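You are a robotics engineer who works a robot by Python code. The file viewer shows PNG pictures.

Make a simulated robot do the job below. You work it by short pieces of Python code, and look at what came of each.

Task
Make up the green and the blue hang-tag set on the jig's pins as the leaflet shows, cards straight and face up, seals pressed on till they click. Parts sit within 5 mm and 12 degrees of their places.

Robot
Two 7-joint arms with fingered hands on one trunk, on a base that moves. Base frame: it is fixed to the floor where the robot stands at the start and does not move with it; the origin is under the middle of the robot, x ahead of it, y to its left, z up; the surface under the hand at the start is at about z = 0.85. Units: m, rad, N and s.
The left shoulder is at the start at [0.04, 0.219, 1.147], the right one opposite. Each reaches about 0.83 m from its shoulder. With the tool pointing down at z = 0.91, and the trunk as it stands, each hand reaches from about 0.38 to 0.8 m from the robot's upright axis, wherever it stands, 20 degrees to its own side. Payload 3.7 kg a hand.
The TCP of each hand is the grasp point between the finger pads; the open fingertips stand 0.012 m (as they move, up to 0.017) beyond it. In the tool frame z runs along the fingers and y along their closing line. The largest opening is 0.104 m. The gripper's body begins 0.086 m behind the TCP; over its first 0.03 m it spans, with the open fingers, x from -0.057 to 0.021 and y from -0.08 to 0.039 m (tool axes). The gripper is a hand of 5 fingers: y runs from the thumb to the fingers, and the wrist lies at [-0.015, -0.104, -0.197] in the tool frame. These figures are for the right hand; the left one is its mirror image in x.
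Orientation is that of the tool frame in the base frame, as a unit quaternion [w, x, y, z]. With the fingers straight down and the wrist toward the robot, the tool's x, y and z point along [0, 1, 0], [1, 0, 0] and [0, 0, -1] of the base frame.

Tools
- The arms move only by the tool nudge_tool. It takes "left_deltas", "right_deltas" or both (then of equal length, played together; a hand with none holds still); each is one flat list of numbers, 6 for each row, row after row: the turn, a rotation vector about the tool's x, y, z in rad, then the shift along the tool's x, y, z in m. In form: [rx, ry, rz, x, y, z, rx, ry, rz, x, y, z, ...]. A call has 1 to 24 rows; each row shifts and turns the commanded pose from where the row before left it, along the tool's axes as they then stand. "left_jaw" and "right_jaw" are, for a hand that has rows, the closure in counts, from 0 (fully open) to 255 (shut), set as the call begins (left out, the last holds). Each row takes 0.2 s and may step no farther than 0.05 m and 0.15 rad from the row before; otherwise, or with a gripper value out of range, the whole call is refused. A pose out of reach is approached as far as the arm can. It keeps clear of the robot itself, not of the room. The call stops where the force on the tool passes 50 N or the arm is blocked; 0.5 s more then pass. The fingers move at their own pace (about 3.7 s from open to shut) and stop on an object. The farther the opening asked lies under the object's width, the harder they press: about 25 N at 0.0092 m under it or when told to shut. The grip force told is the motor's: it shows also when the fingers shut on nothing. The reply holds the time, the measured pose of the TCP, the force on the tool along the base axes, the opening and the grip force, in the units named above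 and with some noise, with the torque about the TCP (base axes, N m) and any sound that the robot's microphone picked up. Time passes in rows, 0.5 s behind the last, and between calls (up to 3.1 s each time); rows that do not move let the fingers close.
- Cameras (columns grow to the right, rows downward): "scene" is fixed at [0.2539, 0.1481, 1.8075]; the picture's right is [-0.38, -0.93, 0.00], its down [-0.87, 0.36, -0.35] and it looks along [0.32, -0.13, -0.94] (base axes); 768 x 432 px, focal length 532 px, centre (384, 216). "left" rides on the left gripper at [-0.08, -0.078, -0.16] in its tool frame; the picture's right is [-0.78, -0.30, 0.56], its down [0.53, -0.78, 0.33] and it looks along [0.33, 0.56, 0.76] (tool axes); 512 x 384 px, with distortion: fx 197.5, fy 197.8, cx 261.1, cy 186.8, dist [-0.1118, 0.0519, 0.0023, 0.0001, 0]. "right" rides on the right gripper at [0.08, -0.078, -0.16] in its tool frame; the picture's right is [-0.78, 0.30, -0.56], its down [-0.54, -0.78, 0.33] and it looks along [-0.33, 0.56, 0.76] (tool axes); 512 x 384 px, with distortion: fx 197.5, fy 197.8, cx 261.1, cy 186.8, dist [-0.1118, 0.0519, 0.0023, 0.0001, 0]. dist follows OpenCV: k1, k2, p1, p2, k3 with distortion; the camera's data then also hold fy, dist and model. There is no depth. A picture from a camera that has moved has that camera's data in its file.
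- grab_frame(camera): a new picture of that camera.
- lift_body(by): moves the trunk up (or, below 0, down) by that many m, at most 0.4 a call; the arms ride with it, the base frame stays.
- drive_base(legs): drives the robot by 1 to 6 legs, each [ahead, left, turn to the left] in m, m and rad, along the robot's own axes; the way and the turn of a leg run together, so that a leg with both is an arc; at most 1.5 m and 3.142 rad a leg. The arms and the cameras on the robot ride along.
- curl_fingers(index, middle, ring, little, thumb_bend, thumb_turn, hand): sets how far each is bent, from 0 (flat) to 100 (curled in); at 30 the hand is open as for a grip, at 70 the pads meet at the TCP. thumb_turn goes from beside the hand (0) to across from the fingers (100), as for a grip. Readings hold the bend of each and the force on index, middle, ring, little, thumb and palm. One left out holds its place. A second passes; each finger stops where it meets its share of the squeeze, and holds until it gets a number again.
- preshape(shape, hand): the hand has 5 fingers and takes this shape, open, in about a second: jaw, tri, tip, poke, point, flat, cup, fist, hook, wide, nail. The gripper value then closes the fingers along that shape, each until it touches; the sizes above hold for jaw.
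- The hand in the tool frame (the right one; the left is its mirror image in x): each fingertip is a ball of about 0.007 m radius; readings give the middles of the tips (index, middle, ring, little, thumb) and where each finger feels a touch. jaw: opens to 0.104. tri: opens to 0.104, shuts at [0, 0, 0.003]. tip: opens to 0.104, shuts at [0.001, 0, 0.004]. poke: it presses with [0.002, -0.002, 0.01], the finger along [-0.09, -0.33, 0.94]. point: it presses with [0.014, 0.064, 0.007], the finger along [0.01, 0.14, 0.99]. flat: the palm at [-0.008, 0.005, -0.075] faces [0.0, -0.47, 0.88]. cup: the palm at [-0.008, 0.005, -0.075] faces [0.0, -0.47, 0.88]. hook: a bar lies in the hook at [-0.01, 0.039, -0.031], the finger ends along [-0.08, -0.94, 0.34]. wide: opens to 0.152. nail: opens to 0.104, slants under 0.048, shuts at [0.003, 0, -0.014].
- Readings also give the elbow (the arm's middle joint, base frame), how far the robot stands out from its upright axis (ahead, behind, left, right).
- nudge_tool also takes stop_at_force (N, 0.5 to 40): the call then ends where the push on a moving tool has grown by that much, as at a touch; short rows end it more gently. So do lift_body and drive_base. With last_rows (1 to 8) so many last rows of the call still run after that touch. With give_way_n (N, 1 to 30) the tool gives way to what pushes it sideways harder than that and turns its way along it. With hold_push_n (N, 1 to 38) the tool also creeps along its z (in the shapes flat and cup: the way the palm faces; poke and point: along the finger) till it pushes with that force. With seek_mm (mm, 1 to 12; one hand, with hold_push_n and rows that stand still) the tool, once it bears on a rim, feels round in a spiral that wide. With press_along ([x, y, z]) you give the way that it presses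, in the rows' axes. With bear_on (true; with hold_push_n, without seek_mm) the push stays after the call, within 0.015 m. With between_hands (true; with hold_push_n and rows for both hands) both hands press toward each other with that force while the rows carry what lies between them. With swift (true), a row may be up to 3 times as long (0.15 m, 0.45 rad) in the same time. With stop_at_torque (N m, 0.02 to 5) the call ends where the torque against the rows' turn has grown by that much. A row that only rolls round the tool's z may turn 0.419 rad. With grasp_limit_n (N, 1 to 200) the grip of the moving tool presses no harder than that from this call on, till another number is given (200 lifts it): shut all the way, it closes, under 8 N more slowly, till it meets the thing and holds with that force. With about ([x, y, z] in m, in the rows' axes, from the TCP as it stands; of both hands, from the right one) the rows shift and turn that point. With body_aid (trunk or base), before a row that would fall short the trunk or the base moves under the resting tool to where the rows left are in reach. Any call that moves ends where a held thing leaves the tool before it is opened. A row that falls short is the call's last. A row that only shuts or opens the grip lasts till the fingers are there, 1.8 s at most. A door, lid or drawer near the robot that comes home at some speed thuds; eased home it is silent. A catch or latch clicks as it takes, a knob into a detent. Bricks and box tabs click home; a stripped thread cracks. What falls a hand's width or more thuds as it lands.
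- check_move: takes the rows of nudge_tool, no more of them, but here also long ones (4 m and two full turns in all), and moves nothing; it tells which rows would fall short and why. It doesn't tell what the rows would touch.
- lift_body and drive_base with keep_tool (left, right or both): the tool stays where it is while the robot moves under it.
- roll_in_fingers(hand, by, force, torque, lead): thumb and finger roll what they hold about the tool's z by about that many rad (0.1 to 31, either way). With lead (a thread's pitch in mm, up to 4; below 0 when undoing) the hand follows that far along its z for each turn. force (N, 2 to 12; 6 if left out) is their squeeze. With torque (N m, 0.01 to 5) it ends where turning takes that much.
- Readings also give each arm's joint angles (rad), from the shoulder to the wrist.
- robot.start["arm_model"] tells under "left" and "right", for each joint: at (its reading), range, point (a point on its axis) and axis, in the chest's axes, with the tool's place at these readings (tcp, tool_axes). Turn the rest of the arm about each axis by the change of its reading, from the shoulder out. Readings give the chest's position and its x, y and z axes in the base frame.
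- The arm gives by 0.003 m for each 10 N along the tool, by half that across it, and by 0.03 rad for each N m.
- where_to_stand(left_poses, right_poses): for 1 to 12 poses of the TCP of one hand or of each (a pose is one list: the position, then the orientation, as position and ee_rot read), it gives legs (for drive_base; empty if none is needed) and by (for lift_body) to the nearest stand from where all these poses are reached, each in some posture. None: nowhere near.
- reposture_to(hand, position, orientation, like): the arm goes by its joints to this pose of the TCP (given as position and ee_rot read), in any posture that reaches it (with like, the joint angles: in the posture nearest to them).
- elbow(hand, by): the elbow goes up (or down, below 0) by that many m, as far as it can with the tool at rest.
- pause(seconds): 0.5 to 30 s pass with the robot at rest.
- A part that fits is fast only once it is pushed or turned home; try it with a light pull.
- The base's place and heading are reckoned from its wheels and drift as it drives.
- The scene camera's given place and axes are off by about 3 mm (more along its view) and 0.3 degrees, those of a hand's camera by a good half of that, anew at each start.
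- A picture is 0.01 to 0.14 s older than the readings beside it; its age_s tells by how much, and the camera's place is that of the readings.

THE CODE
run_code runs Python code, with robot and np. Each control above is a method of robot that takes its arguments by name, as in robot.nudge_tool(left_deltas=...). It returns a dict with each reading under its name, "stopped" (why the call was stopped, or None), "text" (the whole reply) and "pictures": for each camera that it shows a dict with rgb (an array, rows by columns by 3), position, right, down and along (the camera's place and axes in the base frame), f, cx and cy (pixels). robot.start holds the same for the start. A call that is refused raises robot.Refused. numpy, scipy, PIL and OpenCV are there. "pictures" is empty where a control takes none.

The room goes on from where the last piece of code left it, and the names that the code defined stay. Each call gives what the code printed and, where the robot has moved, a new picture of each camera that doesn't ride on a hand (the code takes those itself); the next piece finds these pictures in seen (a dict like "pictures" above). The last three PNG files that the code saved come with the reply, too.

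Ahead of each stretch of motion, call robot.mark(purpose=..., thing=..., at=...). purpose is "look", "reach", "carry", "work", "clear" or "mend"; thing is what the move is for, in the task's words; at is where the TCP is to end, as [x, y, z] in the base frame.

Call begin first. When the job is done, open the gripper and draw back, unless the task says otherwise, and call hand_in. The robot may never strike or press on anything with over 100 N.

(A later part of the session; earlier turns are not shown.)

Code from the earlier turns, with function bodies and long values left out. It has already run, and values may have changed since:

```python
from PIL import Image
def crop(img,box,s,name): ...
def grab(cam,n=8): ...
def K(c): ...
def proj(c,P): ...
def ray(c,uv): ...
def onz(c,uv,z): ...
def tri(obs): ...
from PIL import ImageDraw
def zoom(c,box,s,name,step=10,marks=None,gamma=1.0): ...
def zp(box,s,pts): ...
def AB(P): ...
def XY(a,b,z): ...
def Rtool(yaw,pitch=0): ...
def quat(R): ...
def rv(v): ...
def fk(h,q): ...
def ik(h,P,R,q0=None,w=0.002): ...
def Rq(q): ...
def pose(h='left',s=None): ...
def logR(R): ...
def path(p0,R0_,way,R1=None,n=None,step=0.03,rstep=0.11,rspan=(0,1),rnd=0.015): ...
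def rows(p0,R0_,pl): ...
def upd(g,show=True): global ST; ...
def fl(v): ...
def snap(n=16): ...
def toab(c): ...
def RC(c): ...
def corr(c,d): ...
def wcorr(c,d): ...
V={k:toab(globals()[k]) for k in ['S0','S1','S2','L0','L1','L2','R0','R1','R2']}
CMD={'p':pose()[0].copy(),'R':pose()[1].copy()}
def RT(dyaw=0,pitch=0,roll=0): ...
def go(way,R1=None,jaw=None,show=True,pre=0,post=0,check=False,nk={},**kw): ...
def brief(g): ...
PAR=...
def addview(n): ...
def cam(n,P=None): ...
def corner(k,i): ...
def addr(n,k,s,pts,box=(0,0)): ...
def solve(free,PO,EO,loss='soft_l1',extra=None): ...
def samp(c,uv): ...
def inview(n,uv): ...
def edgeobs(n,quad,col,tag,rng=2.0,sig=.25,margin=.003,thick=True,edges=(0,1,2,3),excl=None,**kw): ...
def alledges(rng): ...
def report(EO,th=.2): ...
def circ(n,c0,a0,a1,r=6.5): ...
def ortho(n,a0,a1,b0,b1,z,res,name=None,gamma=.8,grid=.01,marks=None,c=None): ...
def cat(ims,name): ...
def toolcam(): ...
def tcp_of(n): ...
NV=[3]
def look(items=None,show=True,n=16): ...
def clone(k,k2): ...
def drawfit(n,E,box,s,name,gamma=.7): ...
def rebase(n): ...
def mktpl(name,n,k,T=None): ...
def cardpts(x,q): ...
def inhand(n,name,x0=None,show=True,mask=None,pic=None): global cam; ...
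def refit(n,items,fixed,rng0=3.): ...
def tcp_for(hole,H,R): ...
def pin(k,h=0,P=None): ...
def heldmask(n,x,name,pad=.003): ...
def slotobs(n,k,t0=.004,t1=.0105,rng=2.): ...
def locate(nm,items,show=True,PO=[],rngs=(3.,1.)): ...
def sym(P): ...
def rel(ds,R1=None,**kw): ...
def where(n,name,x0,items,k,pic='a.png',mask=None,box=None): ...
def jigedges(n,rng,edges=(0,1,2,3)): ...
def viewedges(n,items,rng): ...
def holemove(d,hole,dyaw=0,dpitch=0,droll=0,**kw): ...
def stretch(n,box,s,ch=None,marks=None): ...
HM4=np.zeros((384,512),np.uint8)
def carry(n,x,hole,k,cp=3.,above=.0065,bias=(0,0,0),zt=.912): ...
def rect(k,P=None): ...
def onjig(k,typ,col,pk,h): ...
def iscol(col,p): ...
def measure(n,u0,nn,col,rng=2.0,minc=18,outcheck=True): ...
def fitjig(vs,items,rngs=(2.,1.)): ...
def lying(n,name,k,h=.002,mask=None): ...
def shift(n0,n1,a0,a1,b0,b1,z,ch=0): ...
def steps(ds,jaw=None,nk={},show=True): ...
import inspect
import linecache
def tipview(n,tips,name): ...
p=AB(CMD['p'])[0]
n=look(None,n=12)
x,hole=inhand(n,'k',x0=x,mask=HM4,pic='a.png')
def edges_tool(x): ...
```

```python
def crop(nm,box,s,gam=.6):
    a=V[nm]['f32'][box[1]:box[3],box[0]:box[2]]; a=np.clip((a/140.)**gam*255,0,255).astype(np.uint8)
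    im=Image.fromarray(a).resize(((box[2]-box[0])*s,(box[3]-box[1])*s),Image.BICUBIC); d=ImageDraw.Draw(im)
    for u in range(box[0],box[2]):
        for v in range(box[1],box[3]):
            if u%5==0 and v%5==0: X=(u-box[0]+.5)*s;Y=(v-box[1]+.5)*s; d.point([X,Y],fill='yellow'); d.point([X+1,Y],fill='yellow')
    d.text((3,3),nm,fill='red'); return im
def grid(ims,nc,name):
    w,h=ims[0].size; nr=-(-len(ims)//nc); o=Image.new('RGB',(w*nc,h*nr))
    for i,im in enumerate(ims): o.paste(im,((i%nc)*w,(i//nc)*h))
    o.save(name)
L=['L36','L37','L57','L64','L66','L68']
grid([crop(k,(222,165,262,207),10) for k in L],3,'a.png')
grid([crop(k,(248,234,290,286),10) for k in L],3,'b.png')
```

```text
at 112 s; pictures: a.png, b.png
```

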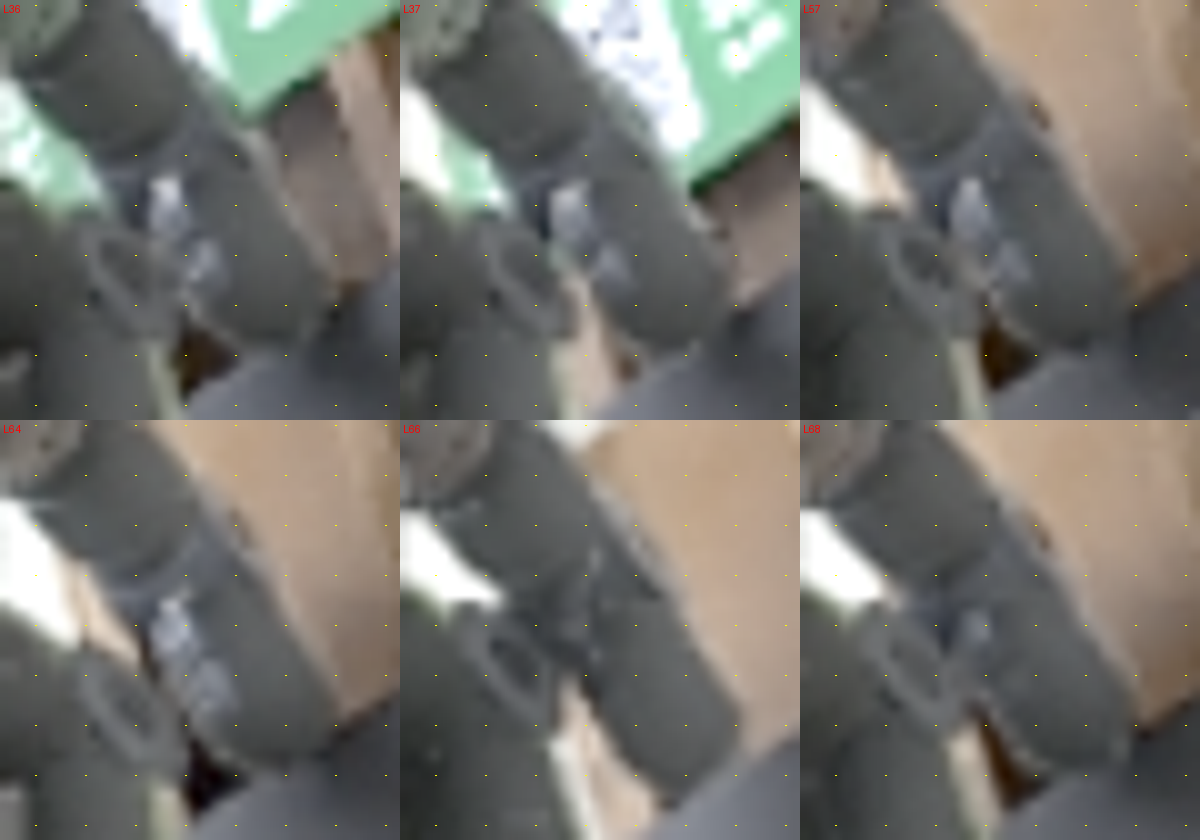

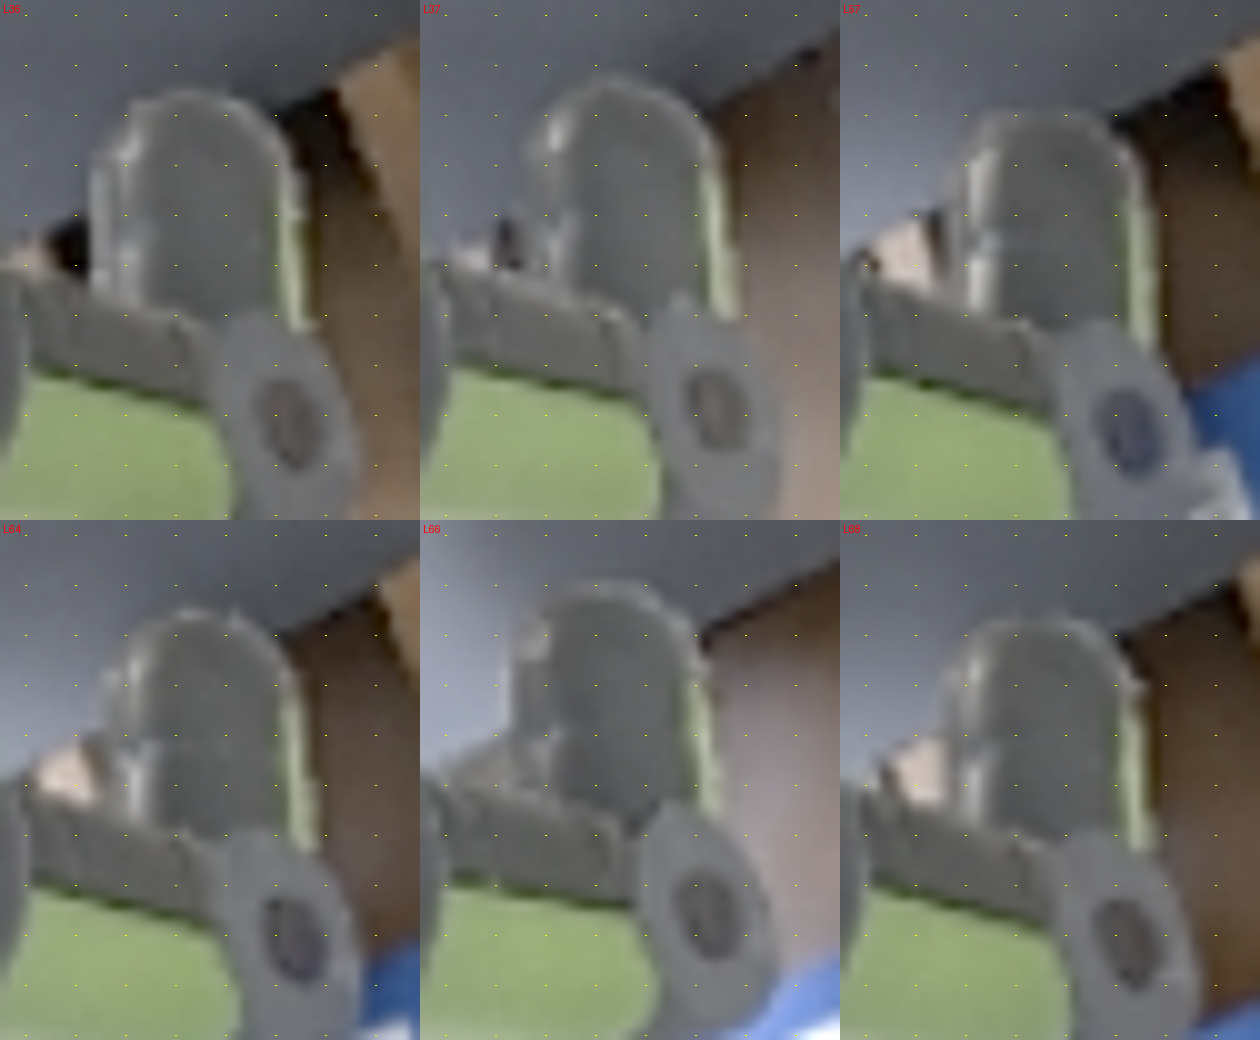

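```python
g=steps([[0,0,-.0003],[0,0,-.0004],[0,0,0],[0,0,0],[0,0,0]],jaw=160,nk=dict(grasp_limit_n=8))
n=look(None,n=8)
x,hole=inhand(n,'k',x0=x,mask=HM4); print(edges_tool(x),g['left_bend'])
L=['L37','L68',n]
grid([crop(k,(222,165,262,207),10) for k in L],3,'a.png')
grid([crop(k,(248,234,290,286),10) for k in L],3,'b.png')
```

```text
t 113.3 stopped None ab [0.6853 0.3948 0.8572] err mm [ 0.2 -1.8  0.2] rot [-0.0026 -0.0037 -0.002 ]
  F [-0.2, 0.9, 3.6] w 0.0494 gf 7.9 ff [9.1, 0.1, 0.0, 0.1, 6.0, 0.1] q [1.621, 0.391, -2.028, 1.07, 1.211, -1.442, 1.997] chest [0.1598, -0.1232, 1.1464]
  tips [[-0.0014, 0.03, -0.0122], [0.0085, -0.003, -0.058], [-0.0014, -0.0309, -0.0139]]
  >> left_mean force: [-1.02, -0.08, 3.31]
  >> left_touch: [[0.0004, 0.0283, -0.0068], -, -, -, [-0.004, -0.0262, -0.0065]]
  >> right_mean force: [0.43, 0.14, 0.0]
k in hand mm [1.96 0.59 6.35] roll,pitch(far down+),yaw deg [-0.1 -0.3  0.7] sd [0.07 0.11 0.17] [0.2 0.2 0.1] hole tool [-50.18   1.21  -6.58] px [304.3965 192.5622] photo rms 4.5 [34, 23, 19]
[[27.59, -6.3], [-26.41, -6.4]] [61.0, 100.0, 100.0, 100.0, 39.0, 100.0]
at 113 s; pictures: scene, a.png, b.png
```

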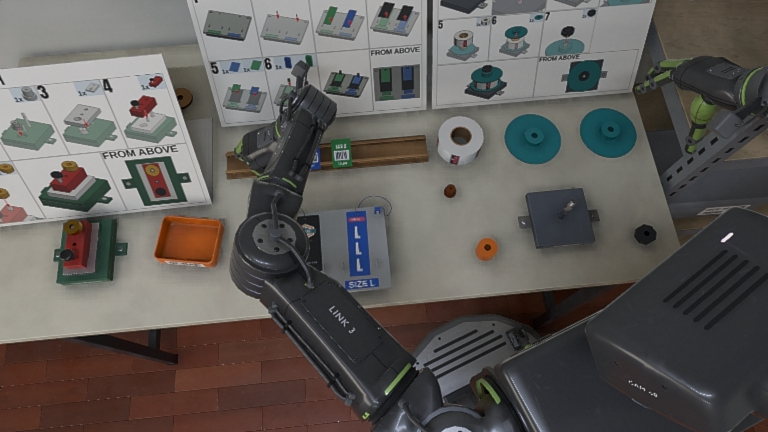

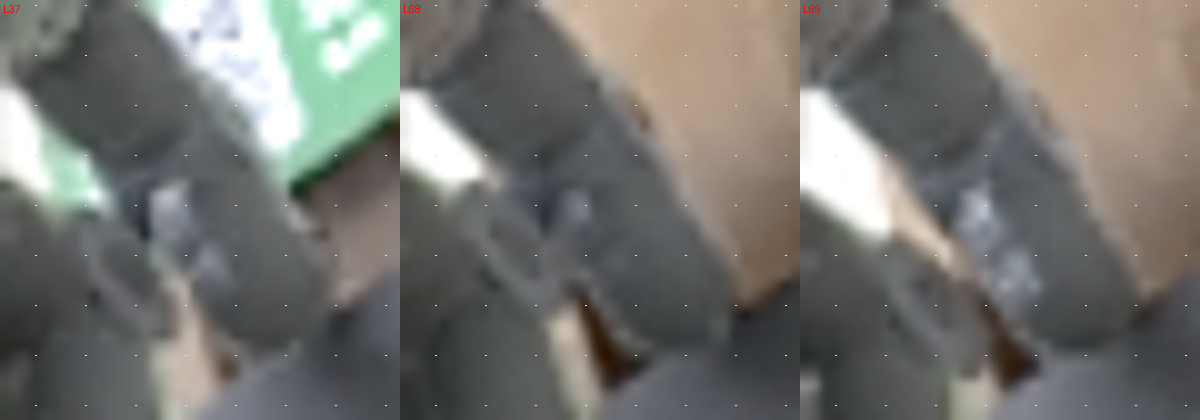

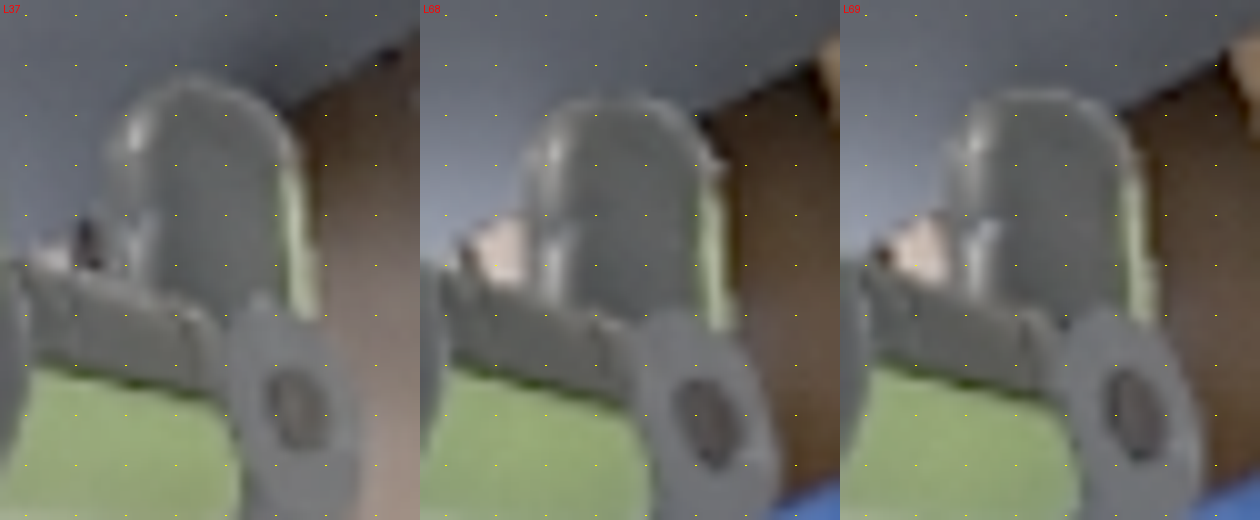

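```python
g=steps([[0,0,.0003],[0,0,.0004],[0,0,.0003],[0,0,0],[0,0,0]])
n=look(None,n=8)
x,hole=inhand(n,'k',x0=x,mask=HM4); print(edges_tool(x),g['left_bend'])
L=['L37','L69',n]
grid([crop(k,(222,165,262,207),10) for k in L],3,'a.png')
grid([crop(k,(248,234,290,286),10) for k in L],3,'b.png')
```

```text
t 114.4 stopped None ab [0.6855 0.3943 0.8575] err mm [ 0.4 -2.2 -0.5] rot [-0.0003 -0.002  -0.002 ]
  F [0.2, 0.8, -0.2] w 0.05 gf 7.6 ff [9.6, 0.1, 0.0, 0.0, 6.4, 0.0] q [1.623, 0.391, -2.028, 1.072, 1.213, -1.445, 1.997] chest [0.1602, -0.123, 1.1464]
  tips [[-0.0014, 0.03, -0.0122], [0.0075, -0.0029, -0.0586], [-0.0014, -0.0309, -0.0139]]
  >> left_mean force: [-0.78, 0.21, 0.91]
  >> left_touch: [[0.0012, 0.0283, -0.0059], -, -, -, [-0.0035, -0.0258, -0.0071]]
  >> right_mean force: [-0.31, -0.45, 0.19]
k in hand mm [2.04 0.78 6.21] roll,pitch(far down+),yaw deg [-0.2 -0.3  1. ] sd [0.07 0.11 0.17] [0.2 0.2 0.1] hole tool [-50.26   1.64  -6.43] px [304.3308 192.1653] photo rms 4.5 [34, 26, 20]
[[27.77, -6.12], [-26.22, -6.3]] [60.0, 100.0, 100.0, 100.0, 39.0, 100.0]
at 114 s; pictures: scene, a.png, b.png
```

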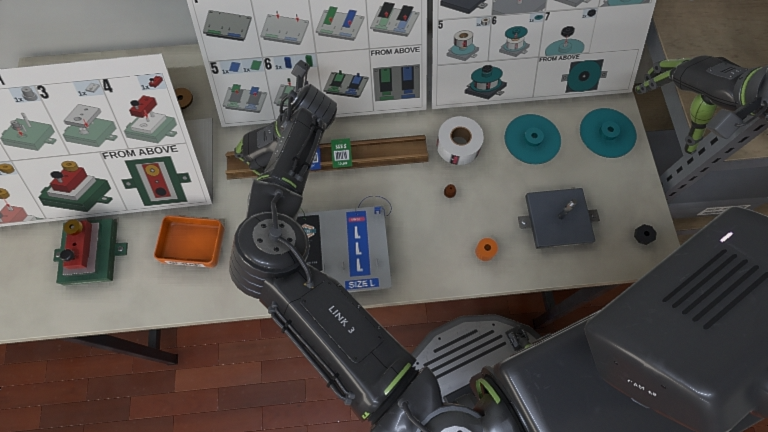

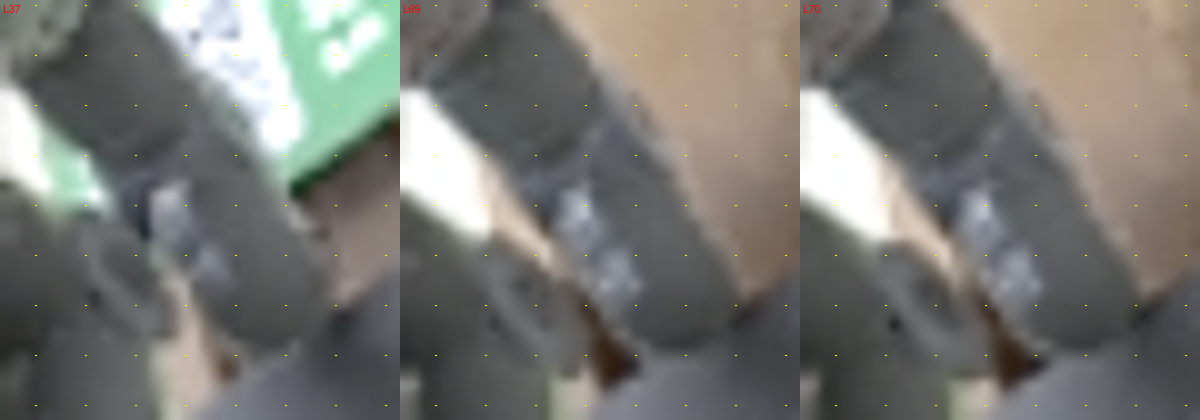

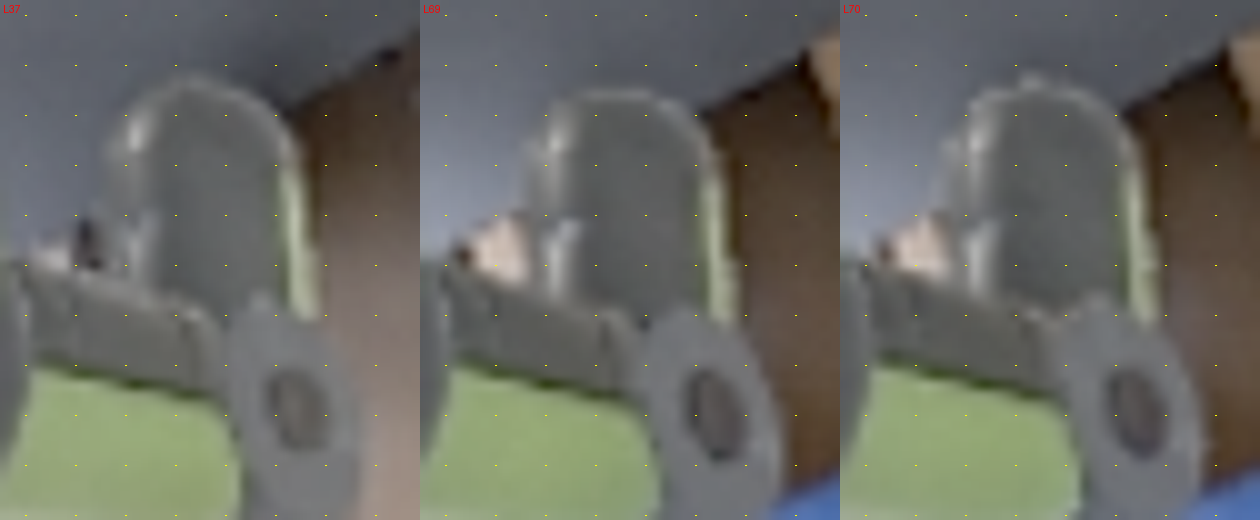

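```python
robot.mark(purpose='carry',thing='brand card for the blue set',at=fl(XY(pin('b')[0]-.050,pin('b')[1],.877)))
g=steps([[0,0,.0003],[0,0,.0004],[0,0,.0005],[0,0,.0005],[0,0,.0004]])
n=look(None,n=8)
x,hole=inhand(n,'k',x0=x,mask=HM4); print(edges_tool(x),g['left_bend'])
L=['L37','L70',n]
grid([crop(k,(222,165,262,207),10) for k in L],3,'a.png')
grid([crop(k,(248,234,290,286),10) for k in L],3,'b.png')
```

```text
t 115.7 stopped None ab [0.686  0.3957 0.8588] err mm [ 0.9 -0.9 -1.3] rot [-0.0003 -0.002  -0.002 ]
  F [0.5, 0.6, 0.2] w 0.05 gf 8.0 ff [7.5, 0.0, 0.0, 0.0, 7.5, 0.1] q [1.625, 0.394, -2.026, 1.072, 1.213, -1.445, 1.991] chest [0.1604, -0.1239, 1.1466]
  tips [[-0.0004, 0.0292, -0.0117], [0.0075, -0.0029, -0.0586], [-0.0002, -0.0289, -0.0141]]
  >> left_touch: [[0.0006, 0.0278, -0.0071], -, -, -, [-0.0035, -0.0252, -0.0075]]
k in hand mm [2.04 1.08 5.99] roll,pitch(far down+),yaw deg [-0.3  1.7  1. ] sd [0.06 0.11 0.17] [0.2 0.2 0.1] hole tool [-50.25   1.92  -4.53] px [305.0135 192.6019] photo rms 4.5 [34, 27, 21]
[[28.06, -5.87], [-25.93, -6.14]] [60.0, 100.0, 100.0, 100.0, 39.0, 100.0]
at 116 s; pictures: scene, a.png, b.png
```

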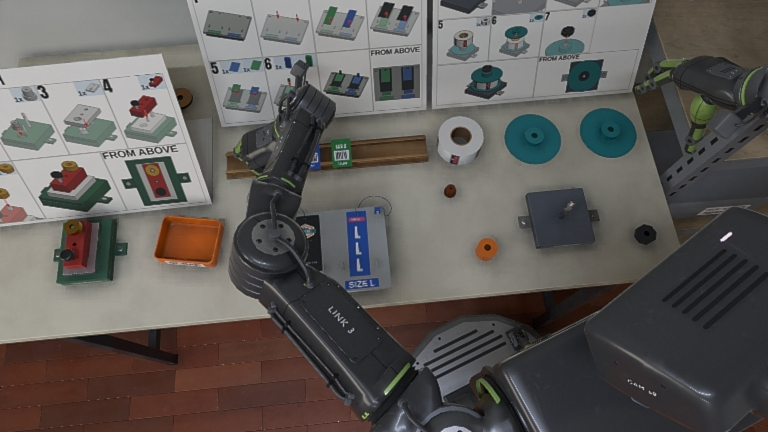

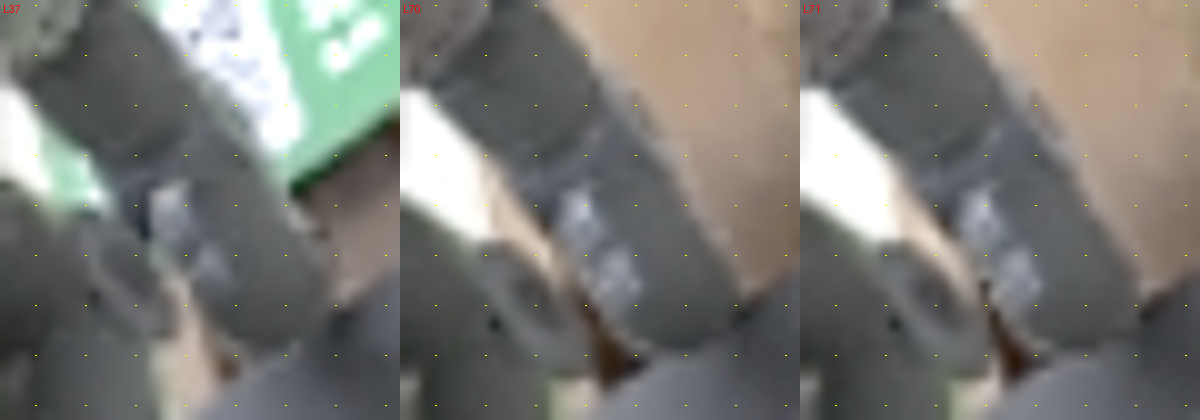

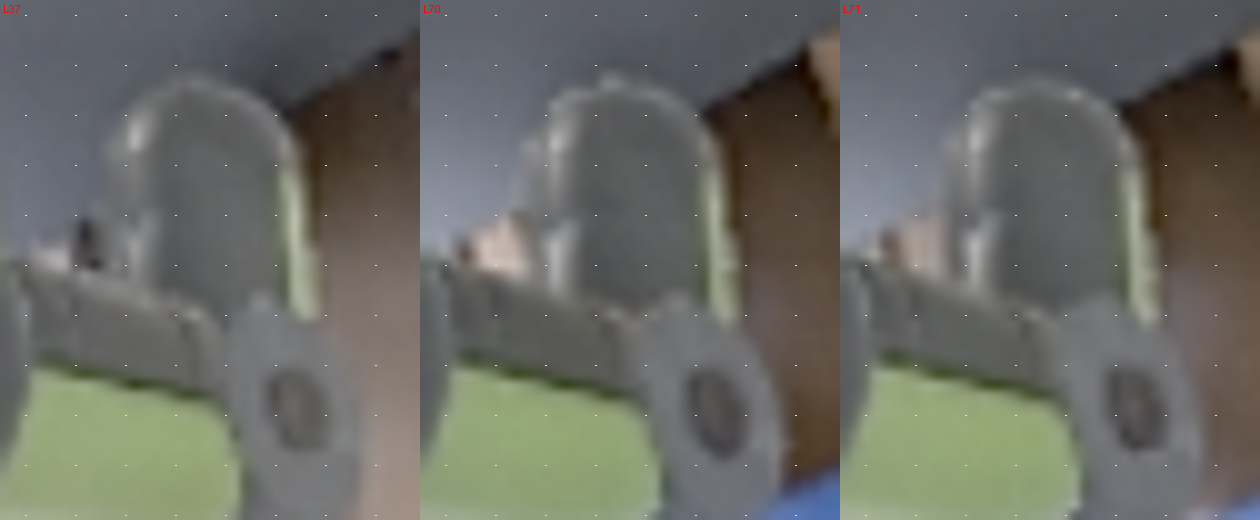

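```python
g=steps([[0,0,z*1e-3] for z in (.8,1.2,1.5,1.5,1.5,1.2,.8)])
n=look(None,n=10)
x,hole=inhand(n,'k',x0=x,mask=HM4,pic='c.png'); print(edges_tool(x),g['left_bend'])
L=['L37','L71',n]
grid([crop(k,(222,165,262,207),10) for k in L],3,'a.png')
grid([crop(k,(248,234,290,286),10) for k in L],3,'b.png')
```

```text
t 117.2 stopped None ab [0.6866 0.3955 0.8669] err mm [ 1.5 -1.1 -1.7] rot [-0.0003 -0.002  -0.002 ]
  F [0.0, 0.1, 0.2] w 0.05 gf 8.0 ff [7.4, 0.1, 0.1, 0.0, 7.5, 0.0] q [1.639, 0.398, -2.019, 1.079, 1.216, -1.457, 1.986] chest [0.1603, -0.1239, 1.1466]
  tips [[-0.0004, 0.0292, -0.0117], [0.0075, -0.0029, -0.0586], [-0.0002, -0.0289, -0.0141]]
  >> left_touch: [[0.0001, 0.0283, -0.0062], -, -, -, [-0.0039, -0.0266, -0.0075]]
k in hand mm [2.   1.26 5.91] roll,pitch(far down+),yaw deg [-0.   1.9  0.8] sd [0.06 0.11 0.17] [0.2 0.2 0.1] hole tool [-50.2    1.89  -4.28] px [305.0959 192.7481] photo rms 4.4 [34, 29, 28]
[[28.25, -5.93], [-25.74, -5.93]] [60.0, 100.0, 100.0, 100.0, 39.0, 100.0]
at 117 s; pictures: scene, c.png, a.png, b.png
```

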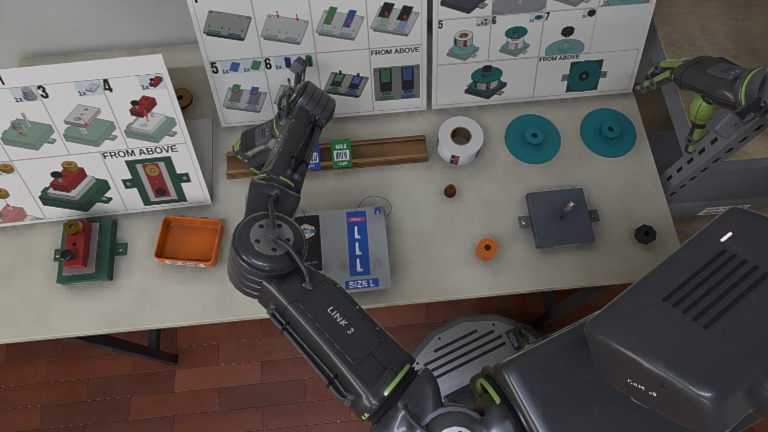

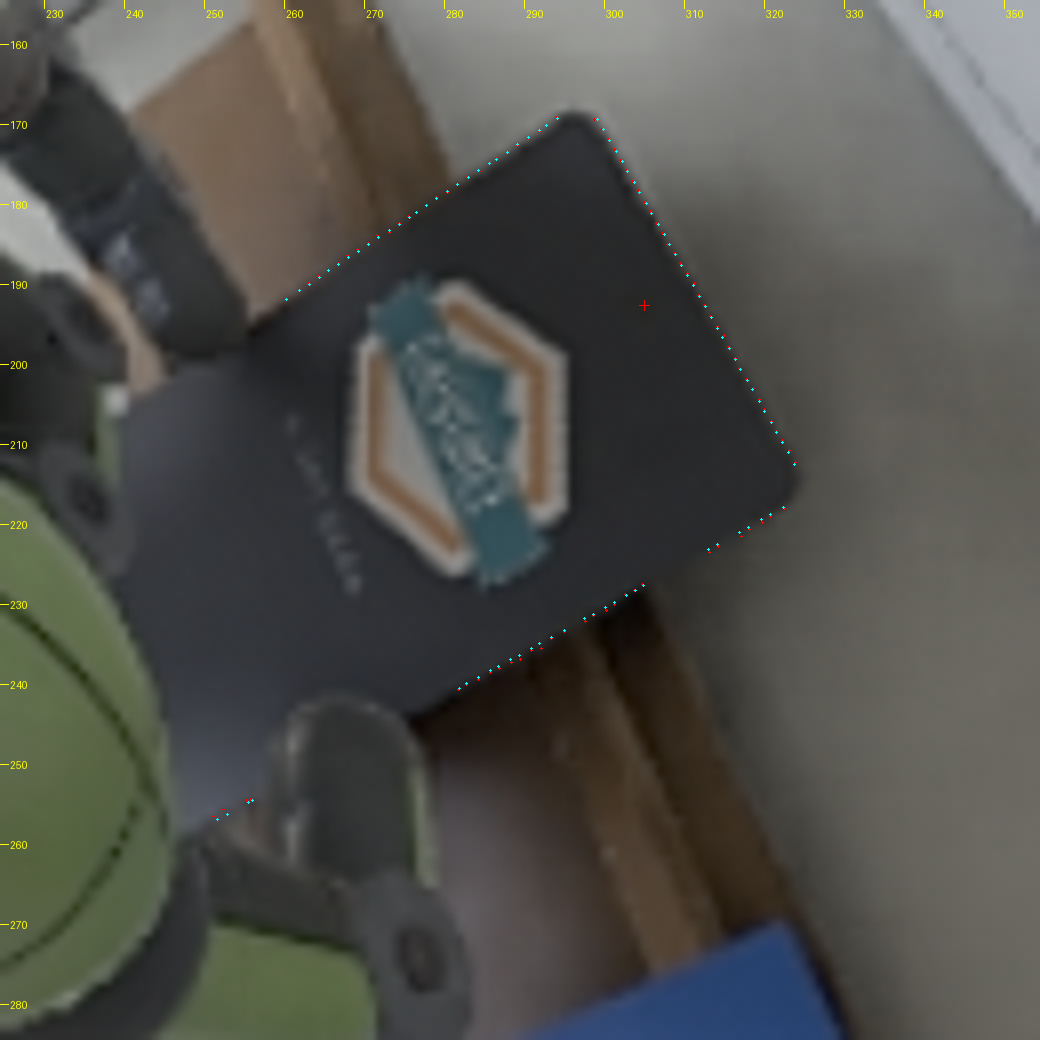

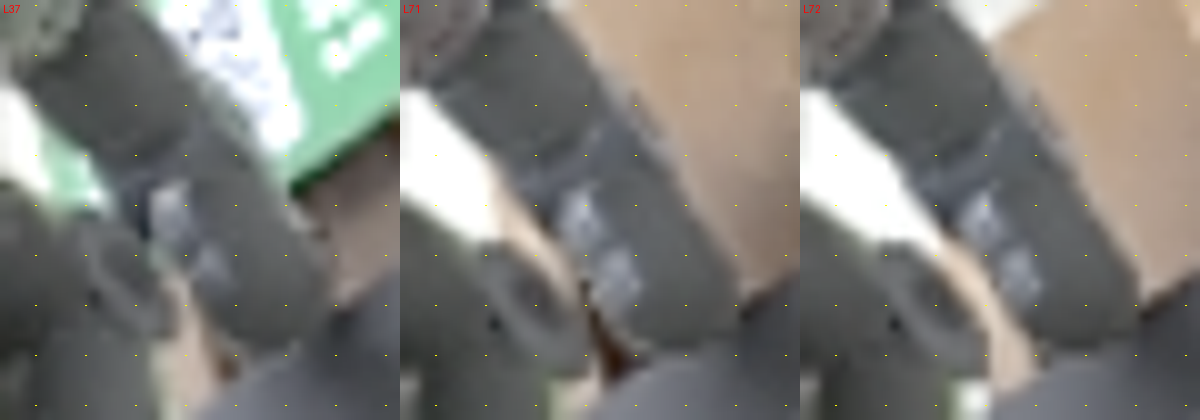

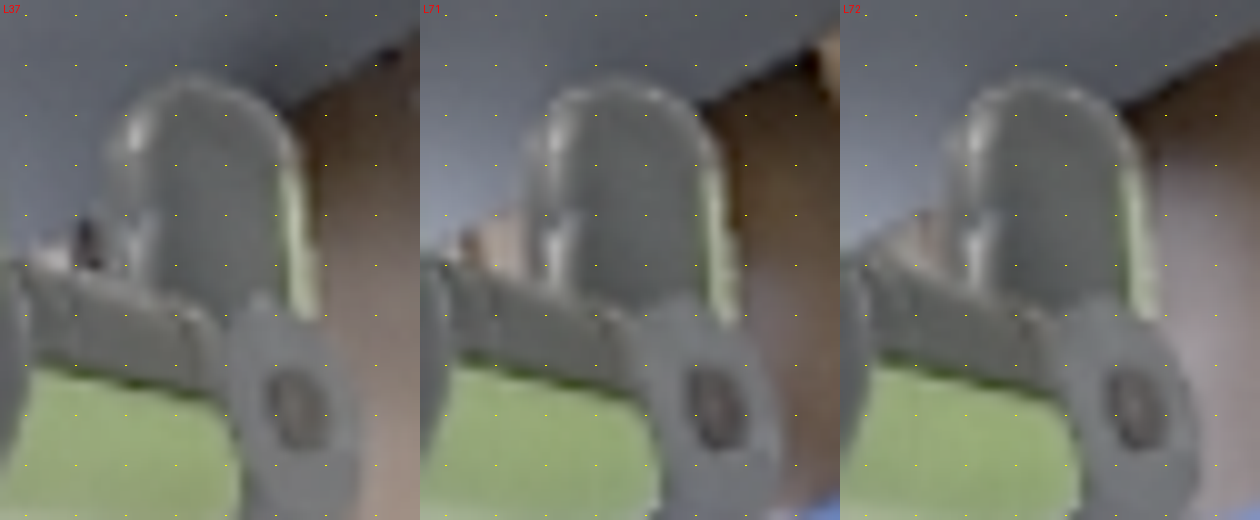

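```python
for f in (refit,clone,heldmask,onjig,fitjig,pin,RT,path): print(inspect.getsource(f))
heldmask(n,x,'k'); locate(n,['gt','bt','J','@gk'])
print(PAR['bt'],PAR['gt'])
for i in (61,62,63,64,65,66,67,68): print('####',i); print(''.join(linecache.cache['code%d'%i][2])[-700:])
```

```text
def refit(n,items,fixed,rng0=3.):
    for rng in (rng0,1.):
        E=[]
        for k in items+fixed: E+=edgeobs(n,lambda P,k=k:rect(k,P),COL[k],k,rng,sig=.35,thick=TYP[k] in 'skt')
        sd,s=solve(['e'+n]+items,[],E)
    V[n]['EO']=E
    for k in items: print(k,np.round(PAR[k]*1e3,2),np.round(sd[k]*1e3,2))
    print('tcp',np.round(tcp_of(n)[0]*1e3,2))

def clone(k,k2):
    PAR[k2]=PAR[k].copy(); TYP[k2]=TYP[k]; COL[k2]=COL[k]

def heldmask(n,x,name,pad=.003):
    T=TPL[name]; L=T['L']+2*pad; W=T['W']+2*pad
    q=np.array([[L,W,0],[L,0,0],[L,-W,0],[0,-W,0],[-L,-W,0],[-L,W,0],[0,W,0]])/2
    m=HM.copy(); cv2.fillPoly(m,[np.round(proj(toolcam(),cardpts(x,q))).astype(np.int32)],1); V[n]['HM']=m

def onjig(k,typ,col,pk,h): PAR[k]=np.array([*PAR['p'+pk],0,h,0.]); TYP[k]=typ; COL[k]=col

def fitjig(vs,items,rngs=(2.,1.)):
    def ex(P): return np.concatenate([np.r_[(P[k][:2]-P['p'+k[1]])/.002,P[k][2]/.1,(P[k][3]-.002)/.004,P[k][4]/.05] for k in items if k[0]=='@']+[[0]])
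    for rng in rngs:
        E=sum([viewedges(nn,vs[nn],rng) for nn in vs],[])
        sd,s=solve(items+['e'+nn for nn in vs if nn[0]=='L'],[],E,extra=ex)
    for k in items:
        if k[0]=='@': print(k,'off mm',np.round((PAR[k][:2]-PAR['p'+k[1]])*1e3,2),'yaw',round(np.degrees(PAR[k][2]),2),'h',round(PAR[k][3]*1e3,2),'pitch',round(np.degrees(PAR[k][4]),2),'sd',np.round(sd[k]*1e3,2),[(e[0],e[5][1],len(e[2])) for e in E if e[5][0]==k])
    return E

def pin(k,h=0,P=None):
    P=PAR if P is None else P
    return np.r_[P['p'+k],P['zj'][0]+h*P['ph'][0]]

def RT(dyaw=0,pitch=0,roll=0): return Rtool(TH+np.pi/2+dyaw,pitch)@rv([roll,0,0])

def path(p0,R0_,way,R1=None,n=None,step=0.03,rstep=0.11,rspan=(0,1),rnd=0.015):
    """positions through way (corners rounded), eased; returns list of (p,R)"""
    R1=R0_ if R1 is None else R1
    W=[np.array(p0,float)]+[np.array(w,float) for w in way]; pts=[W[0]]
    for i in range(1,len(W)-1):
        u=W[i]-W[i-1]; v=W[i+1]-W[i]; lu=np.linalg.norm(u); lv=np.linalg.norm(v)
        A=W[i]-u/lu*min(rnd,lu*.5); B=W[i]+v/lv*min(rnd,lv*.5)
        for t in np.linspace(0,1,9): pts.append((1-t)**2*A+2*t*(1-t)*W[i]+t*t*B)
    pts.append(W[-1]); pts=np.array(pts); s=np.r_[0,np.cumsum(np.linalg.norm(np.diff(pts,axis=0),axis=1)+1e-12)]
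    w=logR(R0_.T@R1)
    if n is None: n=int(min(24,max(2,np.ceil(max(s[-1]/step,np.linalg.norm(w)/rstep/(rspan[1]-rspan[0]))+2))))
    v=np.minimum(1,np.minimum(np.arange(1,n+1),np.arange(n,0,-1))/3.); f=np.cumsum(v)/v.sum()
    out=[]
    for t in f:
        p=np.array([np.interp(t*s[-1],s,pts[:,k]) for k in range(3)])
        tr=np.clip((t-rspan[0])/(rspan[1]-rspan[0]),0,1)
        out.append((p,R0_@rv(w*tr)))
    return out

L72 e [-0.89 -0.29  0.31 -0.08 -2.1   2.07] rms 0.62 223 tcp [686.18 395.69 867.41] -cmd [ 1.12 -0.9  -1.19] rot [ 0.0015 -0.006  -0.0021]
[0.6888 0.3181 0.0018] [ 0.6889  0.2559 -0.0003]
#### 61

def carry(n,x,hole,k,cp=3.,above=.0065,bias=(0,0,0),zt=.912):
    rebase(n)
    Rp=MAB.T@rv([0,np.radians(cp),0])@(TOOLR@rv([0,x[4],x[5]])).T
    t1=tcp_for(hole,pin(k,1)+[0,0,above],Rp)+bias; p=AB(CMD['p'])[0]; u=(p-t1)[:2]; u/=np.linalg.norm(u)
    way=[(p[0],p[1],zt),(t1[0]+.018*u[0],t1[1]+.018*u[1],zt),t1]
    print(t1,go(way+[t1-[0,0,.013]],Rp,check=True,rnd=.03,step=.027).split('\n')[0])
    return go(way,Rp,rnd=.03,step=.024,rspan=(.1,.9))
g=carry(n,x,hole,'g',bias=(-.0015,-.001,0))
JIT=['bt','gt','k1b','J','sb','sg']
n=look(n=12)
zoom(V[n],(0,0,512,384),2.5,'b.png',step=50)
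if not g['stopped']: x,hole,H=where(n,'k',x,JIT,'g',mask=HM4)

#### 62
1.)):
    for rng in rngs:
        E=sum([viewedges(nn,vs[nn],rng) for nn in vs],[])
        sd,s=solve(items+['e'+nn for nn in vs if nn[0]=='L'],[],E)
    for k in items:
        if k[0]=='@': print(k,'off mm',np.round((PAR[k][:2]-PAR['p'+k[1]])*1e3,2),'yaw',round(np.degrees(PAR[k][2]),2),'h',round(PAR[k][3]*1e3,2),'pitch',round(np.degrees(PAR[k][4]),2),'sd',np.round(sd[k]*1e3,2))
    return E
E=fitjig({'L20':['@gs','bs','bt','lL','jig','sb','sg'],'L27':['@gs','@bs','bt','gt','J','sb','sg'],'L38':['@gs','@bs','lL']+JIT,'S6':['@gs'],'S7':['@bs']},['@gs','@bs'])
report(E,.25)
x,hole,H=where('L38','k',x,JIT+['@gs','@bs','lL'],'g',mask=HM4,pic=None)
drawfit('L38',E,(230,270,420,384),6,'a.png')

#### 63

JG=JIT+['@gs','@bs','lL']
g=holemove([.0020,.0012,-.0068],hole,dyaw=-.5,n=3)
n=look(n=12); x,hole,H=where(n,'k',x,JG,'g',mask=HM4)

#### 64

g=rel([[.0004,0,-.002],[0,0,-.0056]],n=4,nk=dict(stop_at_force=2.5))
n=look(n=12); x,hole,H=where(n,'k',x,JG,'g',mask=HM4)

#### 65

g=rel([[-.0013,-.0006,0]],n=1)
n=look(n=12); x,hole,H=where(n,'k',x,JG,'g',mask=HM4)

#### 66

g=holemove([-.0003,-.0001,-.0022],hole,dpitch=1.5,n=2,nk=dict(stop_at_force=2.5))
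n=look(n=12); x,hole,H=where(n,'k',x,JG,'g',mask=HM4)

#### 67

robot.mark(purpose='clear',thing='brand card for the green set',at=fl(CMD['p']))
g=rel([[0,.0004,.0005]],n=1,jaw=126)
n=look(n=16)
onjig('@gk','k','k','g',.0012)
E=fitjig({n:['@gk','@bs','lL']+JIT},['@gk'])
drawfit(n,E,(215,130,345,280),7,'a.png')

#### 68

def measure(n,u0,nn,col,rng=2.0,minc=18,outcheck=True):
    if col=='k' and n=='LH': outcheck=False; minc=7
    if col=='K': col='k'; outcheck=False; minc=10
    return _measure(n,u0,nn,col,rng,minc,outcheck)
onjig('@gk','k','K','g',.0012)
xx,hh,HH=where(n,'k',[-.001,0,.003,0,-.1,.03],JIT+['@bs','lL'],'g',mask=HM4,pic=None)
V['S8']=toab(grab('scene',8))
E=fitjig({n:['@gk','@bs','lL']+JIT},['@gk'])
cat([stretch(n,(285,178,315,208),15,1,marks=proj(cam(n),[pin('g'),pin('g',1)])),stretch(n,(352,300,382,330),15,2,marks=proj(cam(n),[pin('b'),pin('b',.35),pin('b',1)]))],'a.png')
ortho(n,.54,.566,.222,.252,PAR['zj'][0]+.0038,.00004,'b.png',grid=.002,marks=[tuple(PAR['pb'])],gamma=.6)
at 117 s; pictures: none, as the robot has not moved
```

```python
g=carry(n,x,hole,'b')
n=look(n=12)
zoom(V[n],(0,0,512,384),2.5,'b.png',step=50)
JB=['bt','gt','J','sb','sg','@gk']
if not g['stopped']: x,hole,H=where(n,'k',x,JB,'b',mask=HM4)
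```

```text
[0.5004 0.2358 0.8925] every row is in reach
t 120.5 stopped None ab [0.5004 0.2362 0.8931] err mm [-0.   0.4  0.6] rot [-0.0036  0.0002  0.0033]
  F [-0.7, -0.1, 0.1] w 0.05 gf 8.0 ff [7.1, 0.0, 0.0, 0.0, 7.5, 0.1] q [1.763, 0.534, -1.984, 2.096, 1.328, -1.822, 2.745] chest [0.1581, -0.1242, 1.1472]
  tips [[-0.0004, 0.0292, -0.0117], [0.0075, -0.0029, -0.0586], [-0.0002, -0.0289, -0.0141]]
  >> left_touch: [[0.0006, 0.0276, -0.0073], -, -, -, [-0.0036, -0.0265, -0.0075]]
k in hand mm [2.1  1.02 5.94] roll,pitch(far down+),yaw deg [-0.8  2.2  1. ] sd [0.08 0.13 0.2 ] [0.2 0.2 0.1] hole tool [-50.29   1.86  -4.11] px [305.2721 192.7869] photo rms 4.4 [12, 16, 29]
L73 e [ 0.13 -0.81 -0.72  1.8  -0.97  1.08] rms 0.74 502 tcp [500.49 236.58 894.06] -cmd [0.07 0.76 1.54] rot [-0.0006  0.      0.0007]
hole - pin base mm [ 0.15  0.69 17.61] card roll,pitch,yaw [-0.7  3.2  0.2] pinch z 22.4
at 120 s; pictures: scene, b.png, a.png
```

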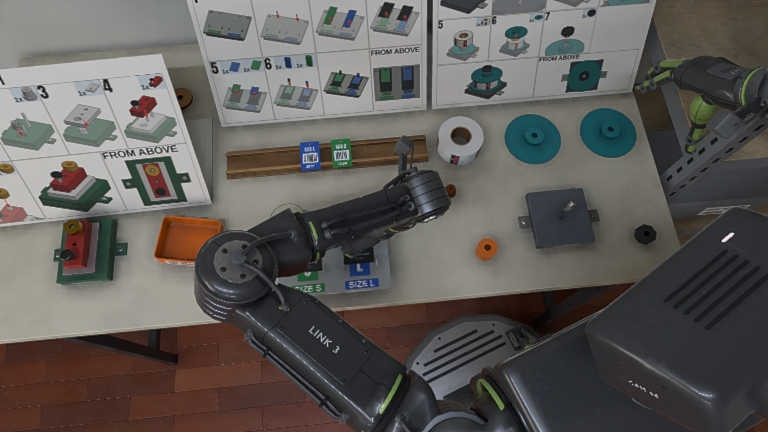

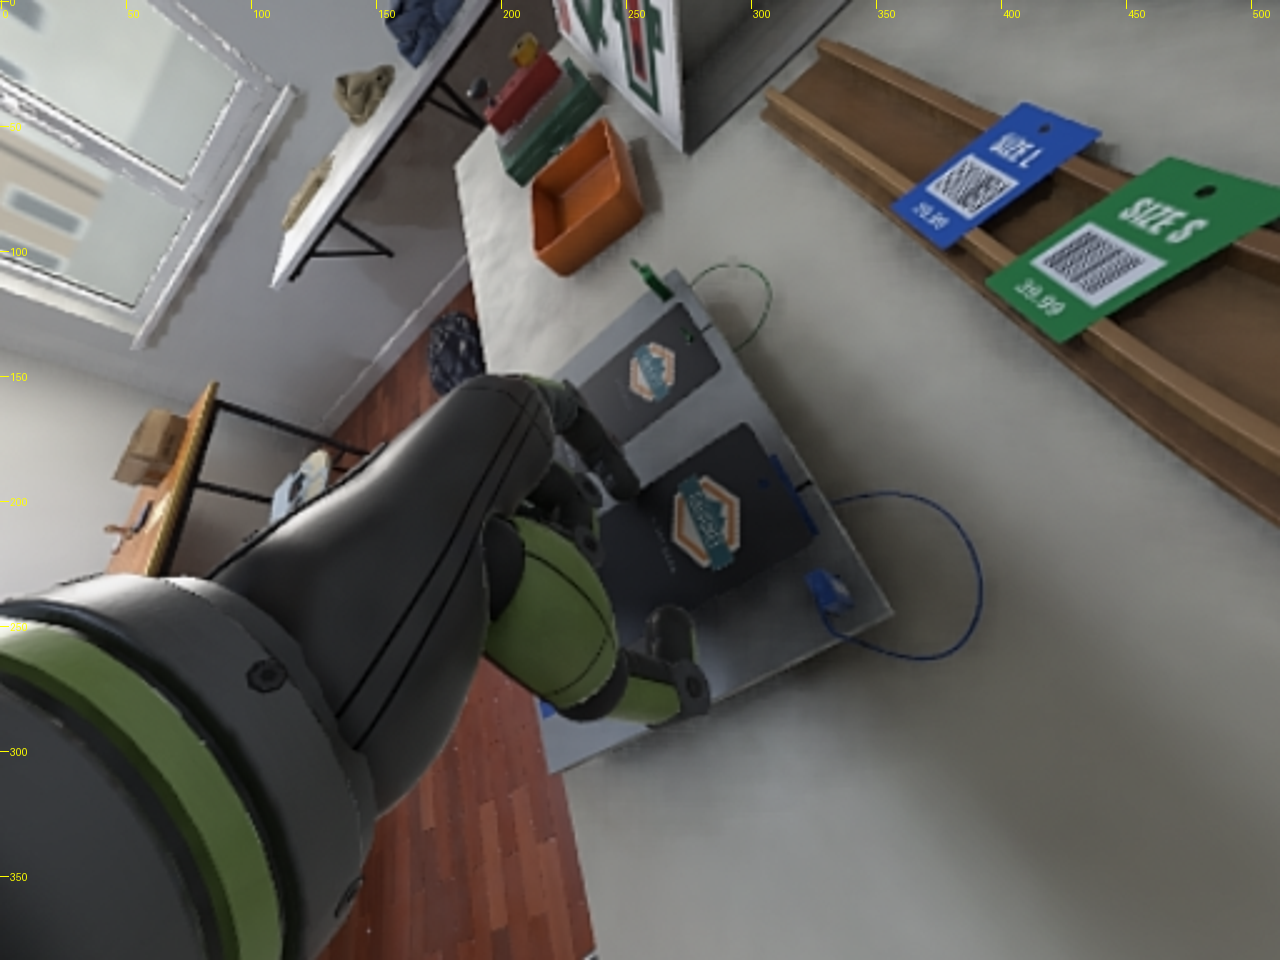

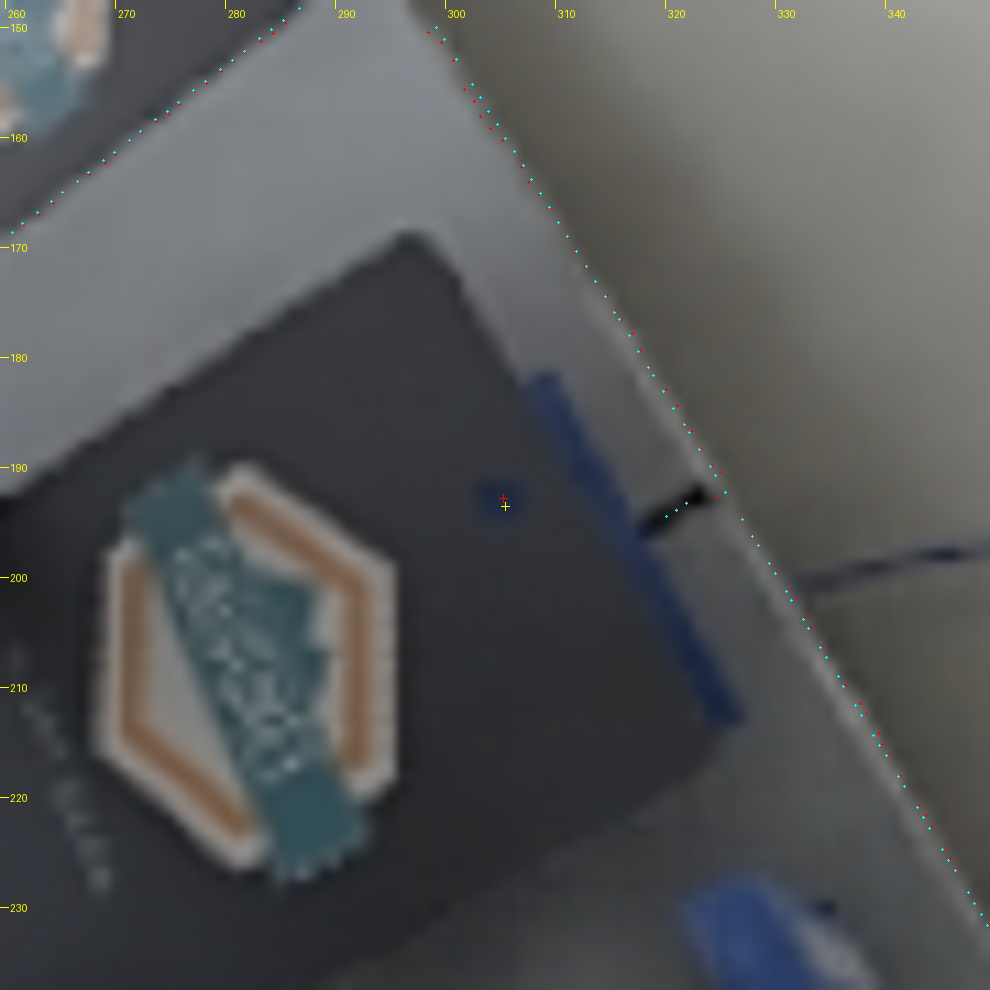

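```python
g=rel([[-.0001,-.0007,-.004],[0,0,-.0050]],n=4,nk=dict(stop_at_force=2.5))
n=look(n=12); x,hole,H=where(n,'k',x,JB,'b',mask=HM4)
```

```text
t 122.2 stopped None ab [0.4985 0.2353 0.8845] err mm [-1.8  0.2  1. ] rot [-0.0014  0.0018  0.0034]
  F [-0.1, 0.0, -0.6] w 0.05 gf 7.6 ff [7.1, 0.1, 0.0, 0.0, 7.4, 0.0] q [1.761, 0.524, -2.009, 2.094, 1.321, -1.799, 2.759] chest [0.1585, -0.1244, 1.1464]
  tips [[-0.0004, 0.0292, -0.0117], [0.0075, -0.0029, -0.0586], [-0.0002, -0.0289, -0.0141]]
  >> left_touch: [[0.0017, 0.0281, -0.0068], -, -, -, [-0.0031, -0.0264, -0.007]]
k in hand mm [2.17 0.92 6.13] roll,pitch(far down+),yaw deg [-1.   2.2  1.1] sd [0.08 0.14 0.21] [0.2 0.2 0.1] hole tool [-50.36   1.81  -4.25] px [305.3046 192.7423] photo rms 4.4 [13, 14, 29]
L74 e [ 0.51  0.22  0.17  3.21  1.9  -0.32] rms 0.77 515 tcp [499.77 235.37 885.24] -cmd [-0.56  0.26  1.72] rot [0.0015 0.0019 0.0009]
hole - pin base mm [-0.49 -0.57  8.82] card roll,pitch,yaw [-1.   3.4  0.3] pinch z 13.6
at 122 s; pictures: scene, a.png
```

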